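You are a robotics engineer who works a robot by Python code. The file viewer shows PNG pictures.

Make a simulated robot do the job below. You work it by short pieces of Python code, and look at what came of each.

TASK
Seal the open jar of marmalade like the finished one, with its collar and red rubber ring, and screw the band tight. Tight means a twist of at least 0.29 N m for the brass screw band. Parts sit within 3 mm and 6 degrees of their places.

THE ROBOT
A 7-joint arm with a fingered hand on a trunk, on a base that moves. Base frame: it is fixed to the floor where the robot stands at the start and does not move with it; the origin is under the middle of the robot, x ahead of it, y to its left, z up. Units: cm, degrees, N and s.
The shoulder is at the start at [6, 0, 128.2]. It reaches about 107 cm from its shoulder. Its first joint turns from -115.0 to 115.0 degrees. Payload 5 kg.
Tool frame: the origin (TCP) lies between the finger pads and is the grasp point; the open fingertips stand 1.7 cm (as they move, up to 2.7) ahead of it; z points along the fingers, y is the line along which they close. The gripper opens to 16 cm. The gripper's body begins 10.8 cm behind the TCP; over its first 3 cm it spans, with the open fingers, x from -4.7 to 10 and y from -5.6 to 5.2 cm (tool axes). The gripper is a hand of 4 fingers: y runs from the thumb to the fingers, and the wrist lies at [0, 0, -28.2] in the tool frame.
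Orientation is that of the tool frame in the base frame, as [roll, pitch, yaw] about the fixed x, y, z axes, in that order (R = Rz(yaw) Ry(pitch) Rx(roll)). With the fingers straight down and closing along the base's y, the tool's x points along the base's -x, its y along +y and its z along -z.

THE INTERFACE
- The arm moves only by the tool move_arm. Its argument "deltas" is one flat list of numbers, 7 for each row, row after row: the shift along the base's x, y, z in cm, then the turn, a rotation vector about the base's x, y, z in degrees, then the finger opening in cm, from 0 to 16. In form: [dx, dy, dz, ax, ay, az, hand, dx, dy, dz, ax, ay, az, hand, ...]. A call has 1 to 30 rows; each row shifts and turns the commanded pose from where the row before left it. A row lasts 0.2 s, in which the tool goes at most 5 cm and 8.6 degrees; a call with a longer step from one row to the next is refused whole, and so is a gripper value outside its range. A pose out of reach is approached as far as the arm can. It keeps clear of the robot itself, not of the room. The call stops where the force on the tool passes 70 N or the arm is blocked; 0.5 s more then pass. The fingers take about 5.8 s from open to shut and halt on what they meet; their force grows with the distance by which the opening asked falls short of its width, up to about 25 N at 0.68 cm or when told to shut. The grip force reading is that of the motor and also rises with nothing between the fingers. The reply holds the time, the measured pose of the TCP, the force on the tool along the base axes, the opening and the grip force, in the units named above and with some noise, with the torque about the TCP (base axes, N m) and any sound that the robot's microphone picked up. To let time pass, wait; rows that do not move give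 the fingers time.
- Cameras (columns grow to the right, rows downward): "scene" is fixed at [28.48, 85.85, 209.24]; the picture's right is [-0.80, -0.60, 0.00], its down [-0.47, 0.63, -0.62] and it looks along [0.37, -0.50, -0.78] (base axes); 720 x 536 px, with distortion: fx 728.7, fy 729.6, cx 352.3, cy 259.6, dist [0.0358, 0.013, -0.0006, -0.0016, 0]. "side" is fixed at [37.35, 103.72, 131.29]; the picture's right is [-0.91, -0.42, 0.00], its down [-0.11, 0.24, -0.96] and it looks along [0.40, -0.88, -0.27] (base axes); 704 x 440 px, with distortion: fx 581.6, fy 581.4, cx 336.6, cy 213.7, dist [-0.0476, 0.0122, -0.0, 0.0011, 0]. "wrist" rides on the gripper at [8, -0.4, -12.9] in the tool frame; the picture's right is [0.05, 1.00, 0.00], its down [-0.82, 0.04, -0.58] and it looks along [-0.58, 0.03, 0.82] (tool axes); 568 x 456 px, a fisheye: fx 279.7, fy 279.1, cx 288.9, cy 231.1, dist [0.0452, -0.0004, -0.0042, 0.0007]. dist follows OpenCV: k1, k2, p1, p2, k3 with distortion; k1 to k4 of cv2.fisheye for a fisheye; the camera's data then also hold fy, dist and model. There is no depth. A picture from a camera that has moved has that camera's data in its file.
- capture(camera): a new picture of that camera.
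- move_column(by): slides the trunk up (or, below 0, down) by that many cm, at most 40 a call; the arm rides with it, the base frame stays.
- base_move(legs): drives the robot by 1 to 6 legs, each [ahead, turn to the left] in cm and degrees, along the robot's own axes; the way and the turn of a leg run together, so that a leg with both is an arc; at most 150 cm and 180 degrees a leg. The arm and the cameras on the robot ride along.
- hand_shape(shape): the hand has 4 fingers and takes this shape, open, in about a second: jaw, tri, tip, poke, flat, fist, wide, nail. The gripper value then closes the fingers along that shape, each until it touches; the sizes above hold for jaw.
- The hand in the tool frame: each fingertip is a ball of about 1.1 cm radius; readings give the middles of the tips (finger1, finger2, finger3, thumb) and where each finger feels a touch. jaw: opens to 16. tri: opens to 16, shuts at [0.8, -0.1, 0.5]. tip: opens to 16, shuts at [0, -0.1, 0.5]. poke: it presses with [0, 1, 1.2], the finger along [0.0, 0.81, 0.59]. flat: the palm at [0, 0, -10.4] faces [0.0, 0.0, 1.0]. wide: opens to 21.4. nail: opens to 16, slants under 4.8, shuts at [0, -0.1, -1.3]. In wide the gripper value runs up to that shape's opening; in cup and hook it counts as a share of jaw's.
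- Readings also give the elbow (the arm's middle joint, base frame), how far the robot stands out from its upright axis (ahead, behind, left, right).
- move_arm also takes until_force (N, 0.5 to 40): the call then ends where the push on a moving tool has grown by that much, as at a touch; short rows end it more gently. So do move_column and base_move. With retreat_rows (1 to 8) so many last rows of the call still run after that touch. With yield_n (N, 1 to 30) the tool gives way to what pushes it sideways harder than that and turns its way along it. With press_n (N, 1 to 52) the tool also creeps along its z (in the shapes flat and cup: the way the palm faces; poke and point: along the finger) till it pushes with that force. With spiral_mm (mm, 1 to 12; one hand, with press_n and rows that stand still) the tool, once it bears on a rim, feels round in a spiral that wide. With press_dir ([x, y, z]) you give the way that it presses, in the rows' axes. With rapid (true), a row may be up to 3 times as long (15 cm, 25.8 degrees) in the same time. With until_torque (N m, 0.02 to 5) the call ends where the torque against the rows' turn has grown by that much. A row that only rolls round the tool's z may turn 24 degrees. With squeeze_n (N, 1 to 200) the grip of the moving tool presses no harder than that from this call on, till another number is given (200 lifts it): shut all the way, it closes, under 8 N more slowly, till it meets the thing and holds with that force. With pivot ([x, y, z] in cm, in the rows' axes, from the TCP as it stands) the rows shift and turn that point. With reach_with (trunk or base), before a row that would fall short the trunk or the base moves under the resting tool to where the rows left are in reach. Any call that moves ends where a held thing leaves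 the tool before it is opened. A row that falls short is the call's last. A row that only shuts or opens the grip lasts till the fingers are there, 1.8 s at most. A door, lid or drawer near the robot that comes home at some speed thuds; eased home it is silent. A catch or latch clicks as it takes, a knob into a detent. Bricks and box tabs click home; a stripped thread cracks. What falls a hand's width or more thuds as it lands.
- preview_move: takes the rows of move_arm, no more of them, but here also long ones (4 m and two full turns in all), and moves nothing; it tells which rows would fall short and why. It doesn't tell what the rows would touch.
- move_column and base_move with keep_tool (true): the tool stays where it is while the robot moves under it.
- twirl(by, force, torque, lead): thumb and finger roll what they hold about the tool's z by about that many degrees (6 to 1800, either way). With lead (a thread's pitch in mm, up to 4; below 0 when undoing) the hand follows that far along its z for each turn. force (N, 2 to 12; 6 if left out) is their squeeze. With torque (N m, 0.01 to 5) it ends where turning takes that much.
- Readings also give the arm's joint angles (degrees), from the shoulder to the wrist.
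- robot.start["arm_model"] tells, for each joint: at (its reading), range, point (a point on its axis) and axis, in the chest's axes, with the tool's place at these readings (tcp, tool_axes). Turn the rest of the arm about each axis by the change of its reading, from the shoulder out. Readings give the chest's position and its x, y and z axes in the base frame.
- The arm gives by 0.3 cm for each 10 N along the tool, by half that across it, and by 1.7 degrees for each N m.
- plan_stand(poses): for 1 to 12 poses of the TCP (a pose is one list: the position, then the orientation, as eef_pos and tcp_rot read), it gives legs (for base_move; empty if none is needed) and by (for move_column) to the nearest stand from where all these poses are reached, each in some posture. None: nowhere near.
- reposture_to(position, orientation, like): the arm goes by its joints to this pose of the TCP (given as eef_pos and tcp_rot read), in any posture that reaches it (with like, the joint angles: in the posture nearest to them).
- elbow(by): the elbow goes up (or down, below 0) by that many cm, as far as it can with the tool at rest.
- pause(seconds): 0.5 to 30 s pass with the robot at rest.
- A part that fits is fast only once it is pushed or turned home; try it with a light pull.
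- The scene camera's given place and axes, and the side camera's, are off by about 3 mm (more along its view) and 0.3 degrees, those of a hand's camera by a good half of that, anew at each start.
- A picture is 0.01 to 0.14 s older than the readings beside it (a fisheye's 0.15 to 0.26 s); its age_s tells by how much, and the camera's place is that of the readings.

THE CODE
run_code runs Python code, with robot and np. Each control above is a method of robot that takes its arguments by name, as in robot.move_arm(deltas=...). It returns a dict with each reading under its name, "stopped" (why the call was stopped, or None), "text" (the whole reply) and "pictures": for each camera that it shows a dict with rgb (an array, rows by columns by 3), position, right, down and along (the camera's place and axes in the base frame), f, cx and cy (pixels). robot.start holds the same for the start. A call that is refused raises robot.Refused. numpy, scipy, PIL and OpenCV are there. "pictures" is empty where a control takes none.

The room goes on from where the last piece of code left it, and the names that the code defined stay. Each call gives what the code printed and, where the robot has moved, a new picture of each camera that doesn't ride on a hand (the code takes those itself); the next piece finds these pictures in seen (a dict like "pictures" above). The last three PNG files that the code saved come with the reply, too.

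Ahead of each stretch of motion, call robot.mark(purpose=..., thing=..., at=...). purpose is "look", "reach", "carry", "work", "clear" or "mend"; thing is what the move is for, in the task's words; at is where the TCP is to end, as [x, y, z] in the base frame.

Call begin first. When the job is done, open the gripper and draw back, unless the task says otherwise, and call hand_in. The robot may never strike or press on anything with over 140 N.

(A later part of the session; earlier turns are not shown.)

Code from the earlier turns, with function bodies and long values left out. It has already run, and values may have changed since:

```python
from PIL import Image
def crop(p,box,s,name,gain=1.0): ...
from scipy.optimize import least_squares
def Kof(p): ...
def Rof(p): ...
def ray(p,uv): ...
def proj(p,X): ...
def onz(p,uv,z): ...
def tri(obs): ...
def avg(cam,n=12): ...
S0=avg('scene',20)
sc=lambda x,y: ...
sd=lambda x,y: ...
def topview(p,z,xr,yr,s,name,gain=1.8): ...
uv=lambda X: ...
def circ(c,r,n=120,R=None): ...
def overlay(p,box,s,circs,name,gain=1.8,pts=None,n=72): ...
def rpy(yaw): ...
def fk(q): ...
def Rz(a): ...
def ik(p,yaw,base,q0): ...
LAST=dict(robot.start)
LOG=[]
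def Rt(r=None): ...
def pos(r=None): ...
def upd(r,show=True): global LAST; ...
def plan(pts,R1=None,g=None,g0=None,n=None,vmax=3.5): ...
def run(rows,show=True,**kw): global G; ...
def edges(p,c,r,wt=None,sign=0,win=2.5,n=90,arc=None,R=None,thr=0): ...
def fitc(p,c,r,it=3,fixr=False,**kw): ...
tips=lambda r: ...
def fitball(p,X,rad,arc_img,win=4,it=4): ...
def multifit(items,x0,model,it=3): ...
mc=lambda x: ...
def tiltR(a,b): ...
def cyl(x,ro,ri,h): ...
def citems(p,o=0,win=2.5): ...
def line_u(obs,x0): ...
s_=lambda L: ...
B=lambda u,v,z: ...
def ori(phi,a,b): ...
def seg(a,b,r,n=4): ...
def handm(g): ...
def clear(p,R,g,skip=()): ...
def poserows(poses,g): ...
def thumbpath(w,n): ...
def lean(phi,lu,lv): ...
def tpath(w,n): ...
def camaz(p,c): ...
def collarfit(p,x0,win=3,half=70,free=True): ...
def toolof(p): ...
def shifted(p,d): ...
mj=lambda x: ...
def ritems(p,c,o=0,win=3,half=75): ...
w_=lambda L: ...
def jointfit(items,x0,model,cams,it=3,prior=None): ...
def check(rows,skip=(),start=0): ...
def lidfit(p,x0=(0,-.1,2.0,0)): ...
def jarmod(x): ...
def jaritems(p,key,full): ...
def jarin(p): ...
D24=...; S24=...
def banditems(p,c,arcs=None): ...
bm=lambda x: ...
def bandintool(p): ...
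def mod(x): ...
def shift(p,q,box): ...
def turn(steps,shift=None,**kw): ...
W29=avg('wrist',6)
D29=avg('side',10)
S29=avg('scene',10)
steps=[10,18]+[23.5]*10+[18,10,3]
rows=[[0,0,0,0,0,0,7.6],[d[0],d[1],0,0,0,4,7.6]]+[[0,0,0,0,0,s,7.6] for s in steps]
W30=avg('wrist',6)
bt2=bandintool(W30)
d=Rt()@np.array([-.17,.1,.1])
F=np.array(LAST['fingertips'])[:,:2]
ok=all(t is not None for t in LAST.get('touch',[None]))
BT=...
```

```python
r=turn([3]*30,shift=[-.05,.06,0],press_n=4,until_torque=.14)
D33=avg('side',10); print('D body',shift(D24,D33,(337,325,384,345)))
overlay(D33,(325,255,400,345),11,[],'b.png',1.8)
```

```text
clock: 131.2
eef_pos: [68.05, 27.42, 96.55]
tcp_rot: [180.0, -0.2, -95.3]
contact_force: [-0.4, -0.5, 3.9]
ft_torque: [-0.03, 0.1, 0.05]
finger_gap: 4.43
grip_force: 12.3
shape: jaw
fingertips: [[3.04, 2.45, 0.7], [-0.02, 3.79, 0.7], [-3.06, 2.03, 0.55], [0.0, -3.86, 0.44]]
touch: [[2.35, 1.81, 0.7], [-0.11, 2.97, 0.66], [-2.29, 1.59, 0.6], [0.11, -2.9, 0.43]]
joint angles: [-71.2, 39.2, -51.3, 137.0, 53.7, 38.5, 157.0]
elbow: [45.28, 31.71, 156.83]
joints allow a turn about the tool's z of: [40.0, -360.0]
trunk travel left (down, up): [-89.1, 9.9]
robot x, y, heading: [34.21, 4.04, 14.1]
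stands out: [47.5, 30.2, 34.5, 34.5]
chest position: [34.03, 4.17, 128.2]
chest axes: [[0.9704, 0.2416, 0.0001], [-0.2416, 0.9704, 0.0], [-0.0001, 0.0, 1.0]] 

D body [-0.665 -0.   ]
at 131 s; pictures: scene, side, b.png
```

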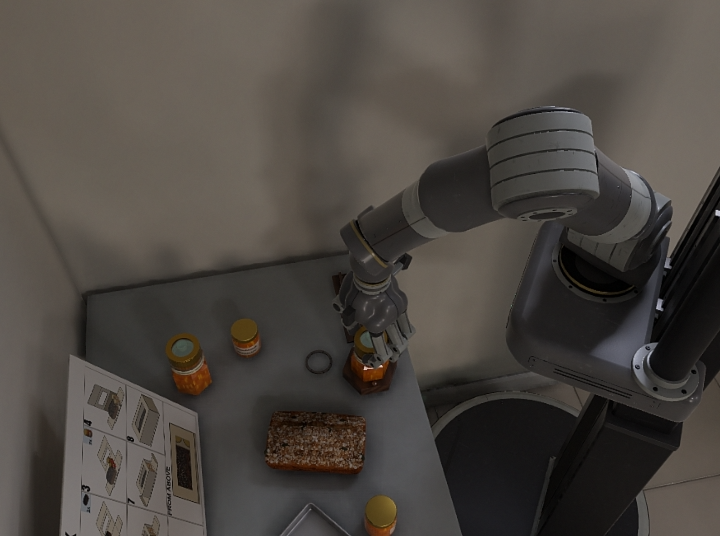

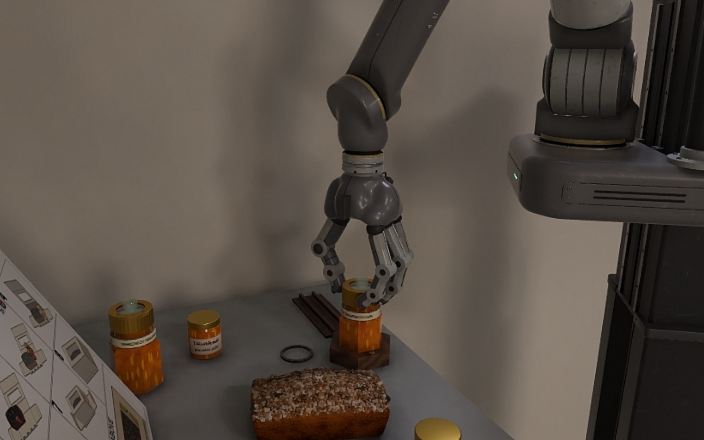

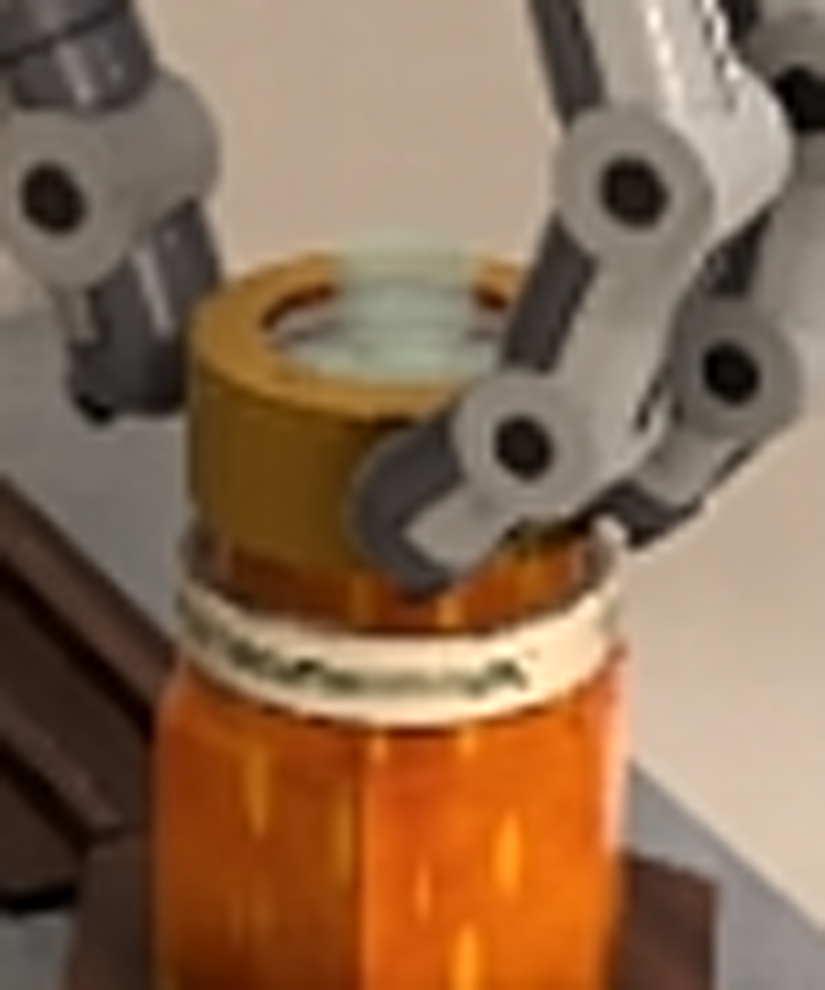

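```python
d=np.array([68.13,27.24,0])-pos()*[1,1,0]; print(d,Rt()@BT)
d=(d+Rt()@BT)/2
steps=[10,18]+[23.5]*6+[18,10,3]
run([[0,0,0,0,0,0,7.4],[d[0],d[1],0,0,0,4,7.4]]+[[0,0,0,0,0,s,7.4] for s in steps]+[[0,0,0,0,0,0,7.0]],show=False)
W34=avg('wrist',4); b=bandintool(W34); print(b,pos(),LAST['stopped'])
d=Rt()@np.r_[np.clip((b[:2]+[0,.14])*.7,-.25,.25),0]
run([[*d,0,0,0,7.0],[0,0,0,0,0,0,0],[0,0,0,0,0,0,0]],squeeze_n=13)
ok=all(t is not None for t in LAST.get('touch',[None]))
if ok:
    W35=avg('wrist',4); b=bandintool(W35); BT=np.r_[b[:2]+[0,.14],0]; print(BT)
    r=turn([3]+[4]*29,press_n=4,until_torque=.14)
    D36=avg('side',10); print('D body',shift(D24,D36,(337,325,384,345)))
    overlay(D36,(325,255,400,345),11,[],'b.png',1.8)
```

```text
[ 0.08 -0.18  0.  ] [-0.019 -0.097  0.   ]
[('W', 0, 53, 0.21, 0.16), ('W', 1, 90, -0.3, 0.98)]
[ 0.198 -0.183 -0.809] [68.21 27.3  96.46] None
clock: 138.6
eef_pos: [68.02, 27.42, 96.3]
tcp_rot: [180.0, 0.0, 108.9]
contact_force: [0.8, 0.6, 0.2]
mean force: [0.67, -0.12, -0.1]
ft_torque: [-0.03, -0.06, 0.04]
finger_gap: 4.41
grip_force: 13.0
shape: jaw
fingertips: [[3.02, 2.19, 0.56], [0.0, 3.8, 0.57], [-3.04, 2.42, 0.65], [-0.06, -3.97, 0.43]]
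touch: [[2.36, 1.63, 0.63], [0.05, 2.88, 0.6], [-2.49, 1.8, 0.68], [0.17, -2.82, 0.41]]
joint angles: [-26.0, 26.4, -2.4, 137.3, -0.9, 18.7, 10.5]
elbow: [55.91, 19.04, 161.05]
joints allow a turn about the tool's z of: [240.0, -240.0]
trunk travel left (down, up): [-89.1, 9.9]
robot x, y, heading: [34.21, 4.04, 14.1]
stands out: [46.8, 30.2, 34.5, 34.5]
chest position: [34.06, 4.19, 128.2]
chest axes: [[0.9704, 0.2417, -0.0002], [-0.2417, 0.9704, -0.0001], [0.0001, 0.0002, 1.0]] 

[('W', 0, 53, 0.22, 0.28), ('W', 1, 87, -0.21, 0.75)]
[ 0.057 -0.04   0.   ]
clock: 142.6
eef_pos: [68.18, 27.26, 96.22]
tcp_rot: [179.7, -0.2, 46.9]
contact_force: [0.9, -0.2, 1.1]
ft_torque: [-0.02, -0.01, -0.08]
finger_gap: 4.4
grip_force: 13.0
shape: jaw
fingertips: [[3.02, 2.19, 0.56], [0.0, 3.8, 0.57], [-3.02, 2.26, 0.69], [-0.06, -3.97, 0.43]]
touch: [[2.34, 1.62, 0.59], [-0.03, 2.89, 0.62], [-2.39, 1.76, 0.67], [0.08, -2.89, 0.42]]
joint angles: [-39.8, 27.7, -17.0, 137.3, 20.7, 20.3, 51.9]
elbow: [53.53, 22.02, 160.56]
joints allow a turn about the tool's z of: [180.0, -300.0]
trunk travel left (down, up): [-89.1, 9.9]
robot x, y, heading: [34.21, 4.04, 14.1]
stands out: [47.8, 30.2, 34.5, 34.5]
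chest position: [34.05, 4.18, 128.19]
chest axes: [[0.9703, 0.2417, -0.0001], [-0.2417, 0.9703, -0.0001], [0.0, 0.0001, 1.0]]
stopped in row 18: the torque grew by the amount asked; the commanded pose is now the measured one 

D body [-0.462  0.084]
at 143 s; pictures: scene, side, b.png
```

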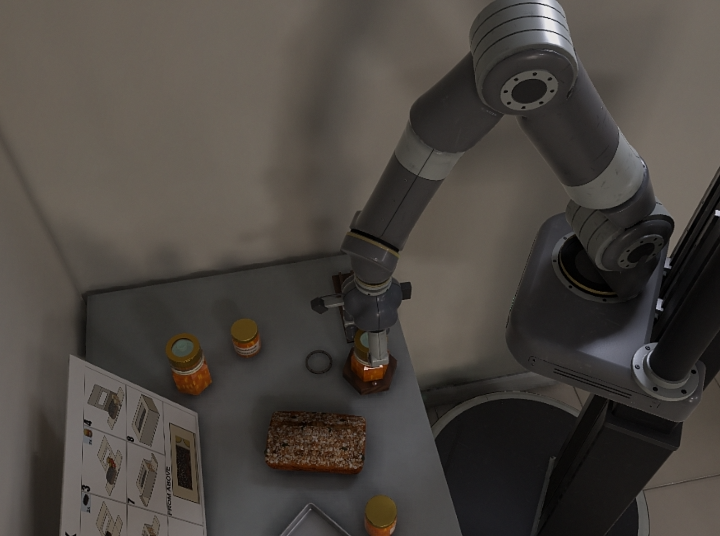

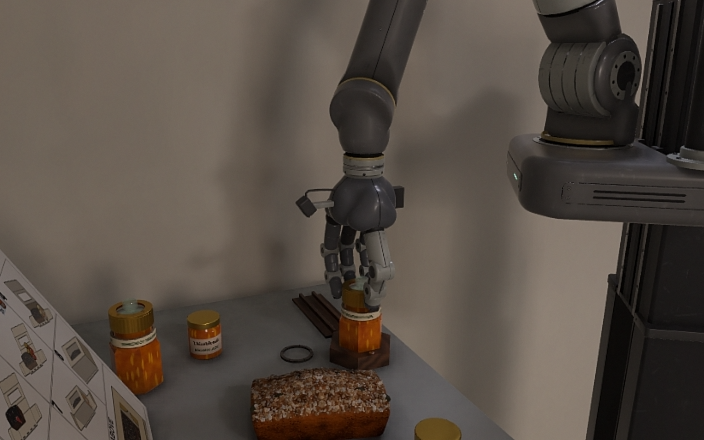

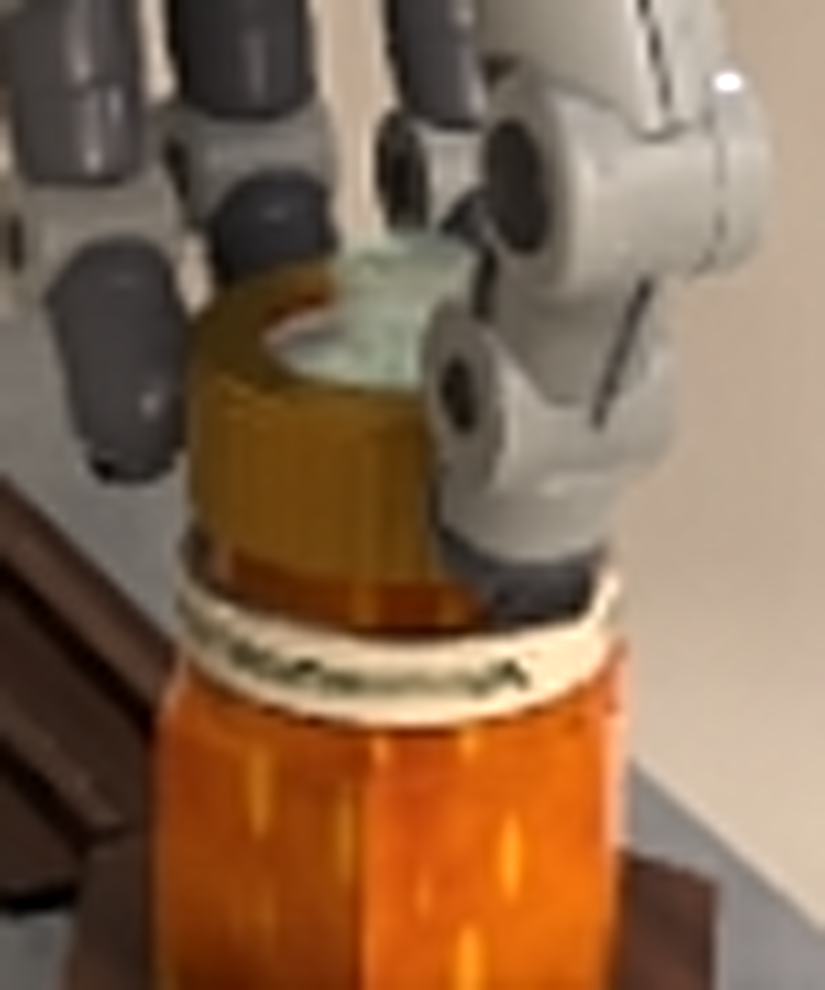

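```python
tq=LAST['ft_torque'][2]
for i in range(5):
    r=turn([1]*(5 if i==0 else n_),press_n=4,until_torque=float(max(.05,.42-tq)),show=False)
    t2=r['ft_torque'][2]; print(r['tcp_rot'],r['eef_pos'],r['ft_torque'],r['contact_force'],r['stopped'],[k for k in r if 'sound' in k])
    if r['stopped'] or t2>=.35: break
    slope=max((t2-tq)/(5 if i==0 else n_),.008); n_=int(np.clip(np.ceil((.39-t2)/slope),2,14)); tq=t2
print(r['text'])
```

```text
[179.7, -0.2, 42.6] [68.19, 27.24, 96.2] [0.02, -0.01, 0.39] [0.0, -1.1, 4.3] None []
clock: 144.2
eef_pos: [68.19, 27.24, 96.2]
tcp_rot: [179.7, -0.2, 42.6]
contact_force: [0.0, -1.1, 4.3]
ft_torque: [0.02, -0.01, 0.39]
finger_gap: 4.38
grip_force: 13.0
shape: jaw
fingertips: [[2.98, 2.11, 0.6], [0.0, 3.8, 0.57], [-3.02, 2.26, 0.69], [-0.06, -3.97, 0.43]]
touch: [[2.38, 1.63, 0.55], [-0.12, 3.0, 0.58], [-2.39, 1.9, 0.7], [0.1, -2.87, 0.44]]
joint angles: [-40.7, 27.9, -17.9, 137.4, 22.2, 20.3, 54.8]
elbow: [53.39, 22.34, 161.02]
joints allow a turn about the tool's z of: [170.0, -300.0]
trunk travel left (down, up): [-89.1, 9.9]
robot x, y, heading: [34.21, 4.04, 14.1]
stands out: [48.2, 30.2, 34.5, 34.5]
chest position: [34.03, 4.16, 128.2]
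chest axes: [[0.9704, 0.2417, 0.0001], [-0.2417, 0.9704, 0.0], [-0.0001, 0.0, 1.0]]
at 144 s; pictures: scene, side
```

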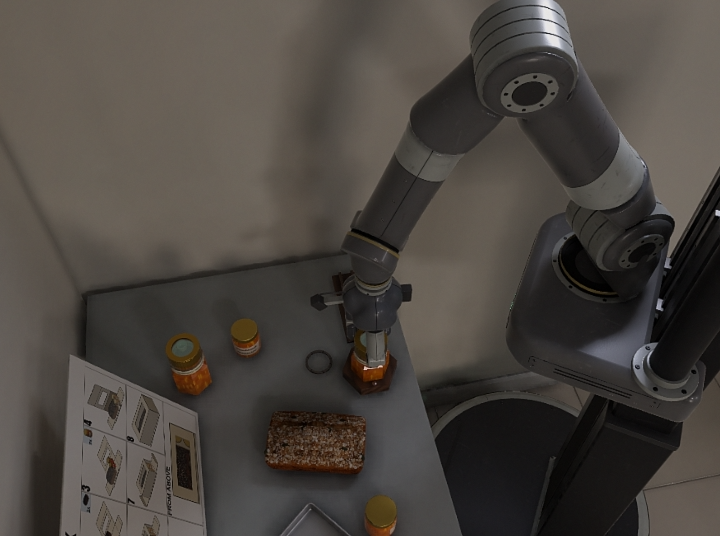

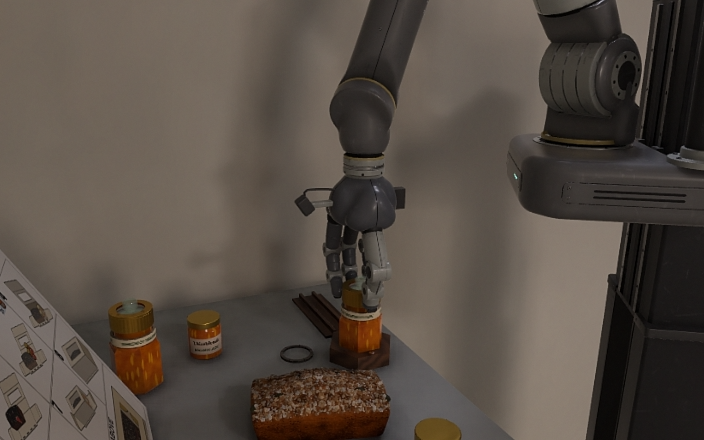

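```python
r=upd(robot.pause(seconds=0.6),False); print(r['ft_torque'],r['tcp_rot'],r['contact_force'],r.get('mean force'),r['stopped'])
print([l['ft_torque'][2] for l in LOG if l.get('grip_force',1)<.5])
```

```text
[0.0, -0.03, 0.39] [179.7, -0.2, 42.6] [0.5, -1.1, 3.1] [0.22, -0.78, 4.08] None
[0.0, 0.03, -0.02, 0.01, -0.02, 0.0, -0.02, 0.01, -0.01, -0.01, -0.01, -0.01, -0.01, 0.02, -0.02, -0.02, 0.02, -0.01, 0.01, 0.0, 0.02, 0.02]
at 145 s; pictures: scene, side
```

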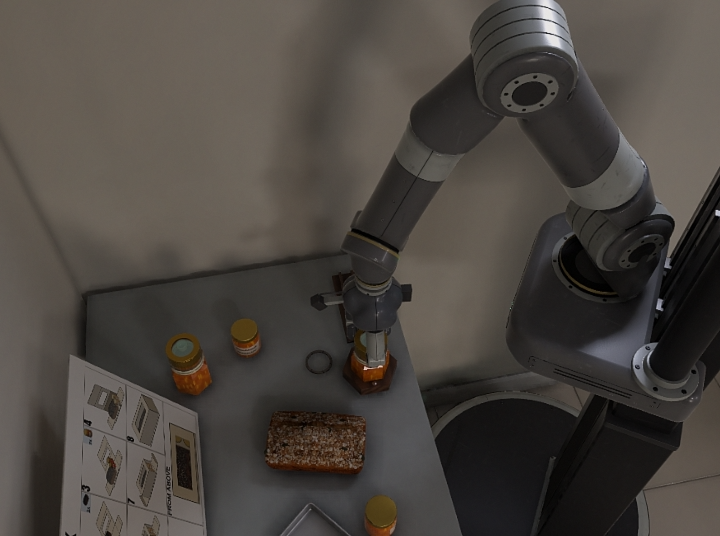

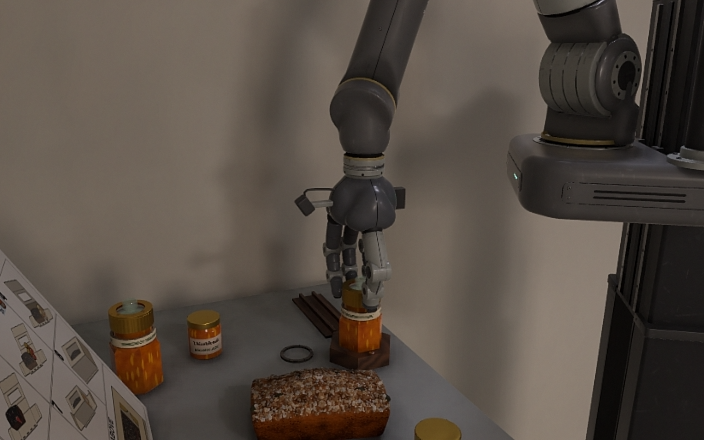

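```python
robot.mark(purpose='clear',thing='brass screw band',at=[70.0,25.0,114.0])
run([[0,0,0,0,0,0,8.0]],show=False)
p=pos(); run(plan([[p[0],p[1],104],[70,25,114]],None,12.0))
D40=avg('side',14); S40=avg('scene',14); W40=avg('wrist',6)
a_=overlay(D40,(325,270,400,375),8,[],None,1.8); b_=overlay(D40,(98,292,173,397),8,[],None,1.8); Image.fromarray(np.hstack([a_,b_])).save('a.png')
overlay(S40,(150,250,420,420),4,[],'b.png',1.7)
overlay(W40,(230,60,360,190),7,[],'c.png',1.6)
for nm,box in (('fin',(160,330,215,398)),('small',(228,316,264,360)),('grey',(303,348,335,377)),('cake',(262,408,370,478)),('jar2',(360,492,400,532))): print(nm,shift(S0,S40,box))
```

```text
clock: 149.1
eef_pos: [69.99, 25.2, 113.62]
tcp_rot: [179.7, -0.1, 41.8]
contact_force: [0.3, 0.6, -1.1]
ft_torque: [0.0, 0.0, 0.0]
finger_gap: 11.7
grip_force: 0.0
shape: jaw
fingertips: [[3.03, 7.09, 0.68], [0.0, 7.04, 0.73], [-2.98, 7.05, 0.62], [0.05, -7.19, 0.38]]
joint angles: [-53.9, 2.0, -35.1, 133.3, -12.6, 52.2, 66.4]
elbow: [43.66, 8.91, 166.75]
joints allow a turn about the tool's z of: [100.0, -240.0]
trunk travel left (down, up): [-89.1, 9.9]
robot x, y, heading: [34.21, 4.04, 14.1]
stands out: [49.5, 30.2, 34.5, 34.5]
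chest position: [34.04, 4.19, 128.2]
chest axes: [[0.9704, 0.2417, -0.0001], [-0.2417, 0.9704, -0.0002], [0.0, 0.0002, 1.0]] 

fin [-0.003  0.011]
small [-0.     0.003]
grey [-0.005 -0.044]
cake [ 0. -0.]
jar2 [-0.    -0.002]
at 149 s; pictures: scene, side, a.png, b.png, c.png
```

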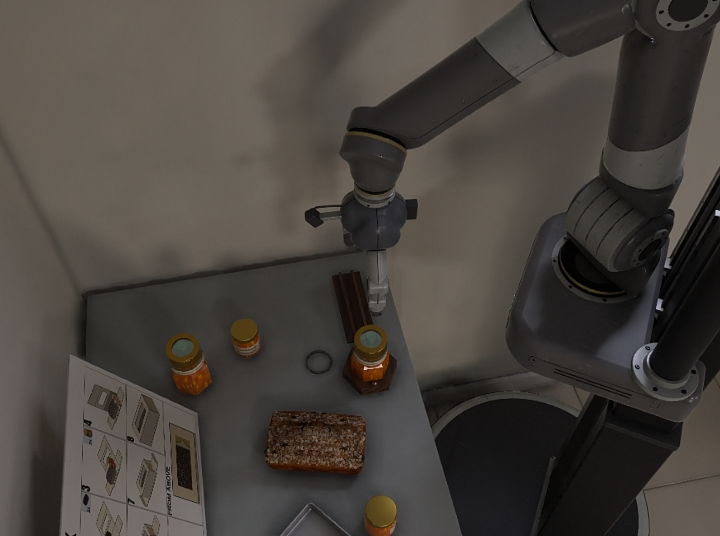

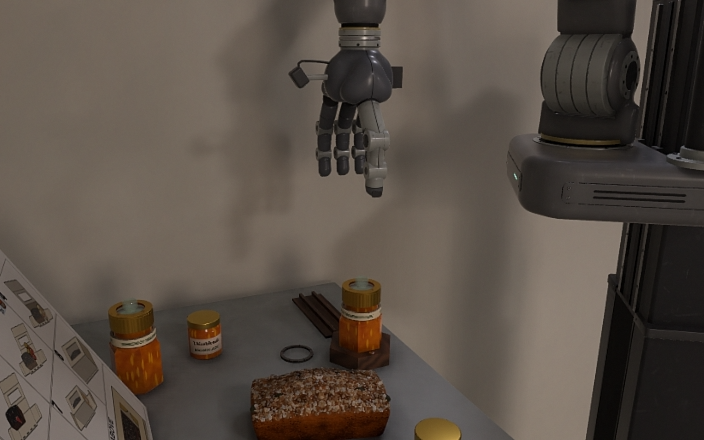

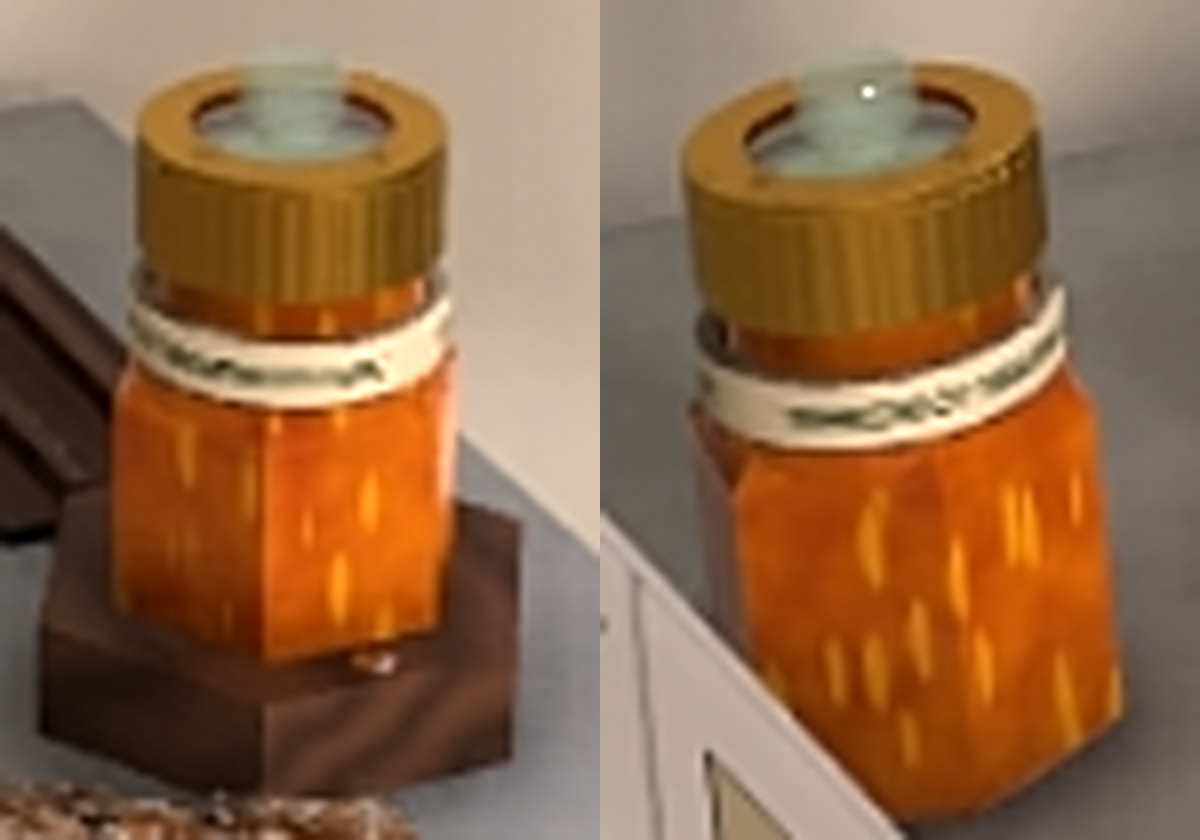

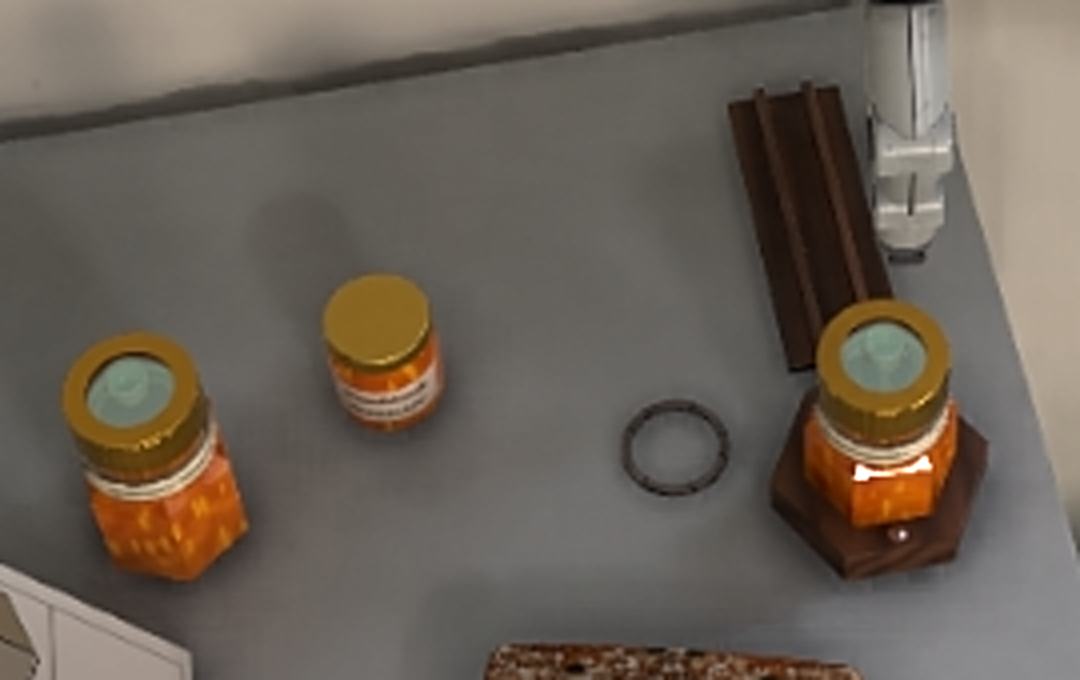

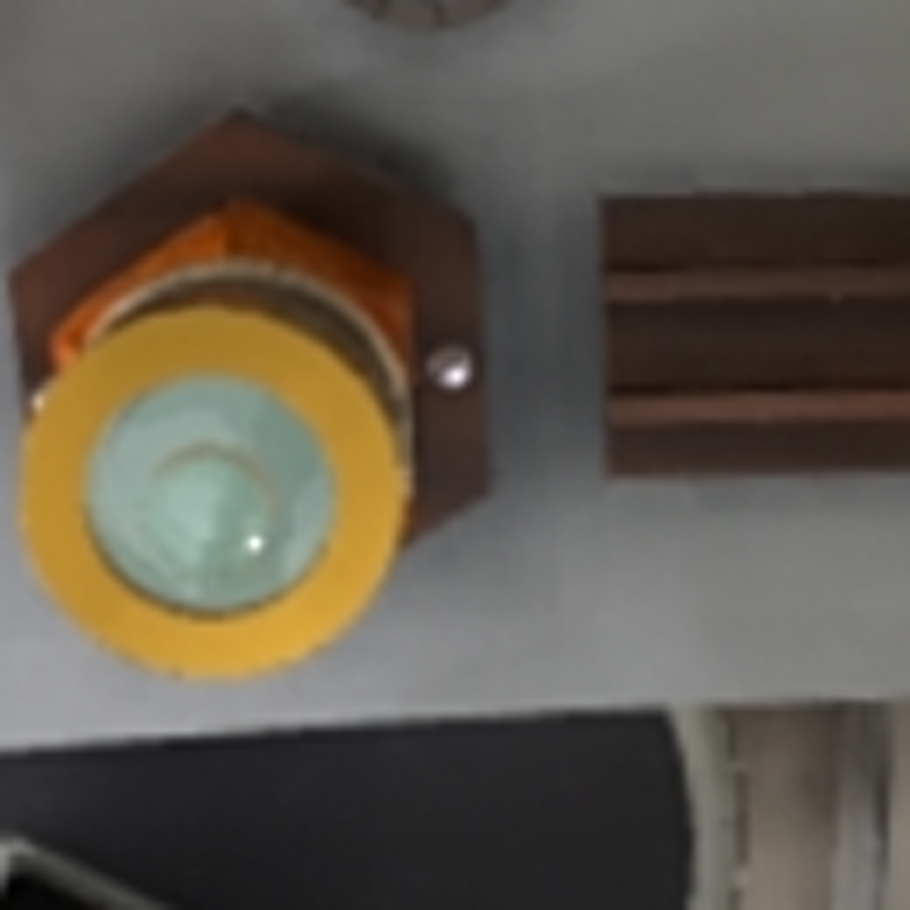

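Request:
hand_in()

```text
Handed in.
```

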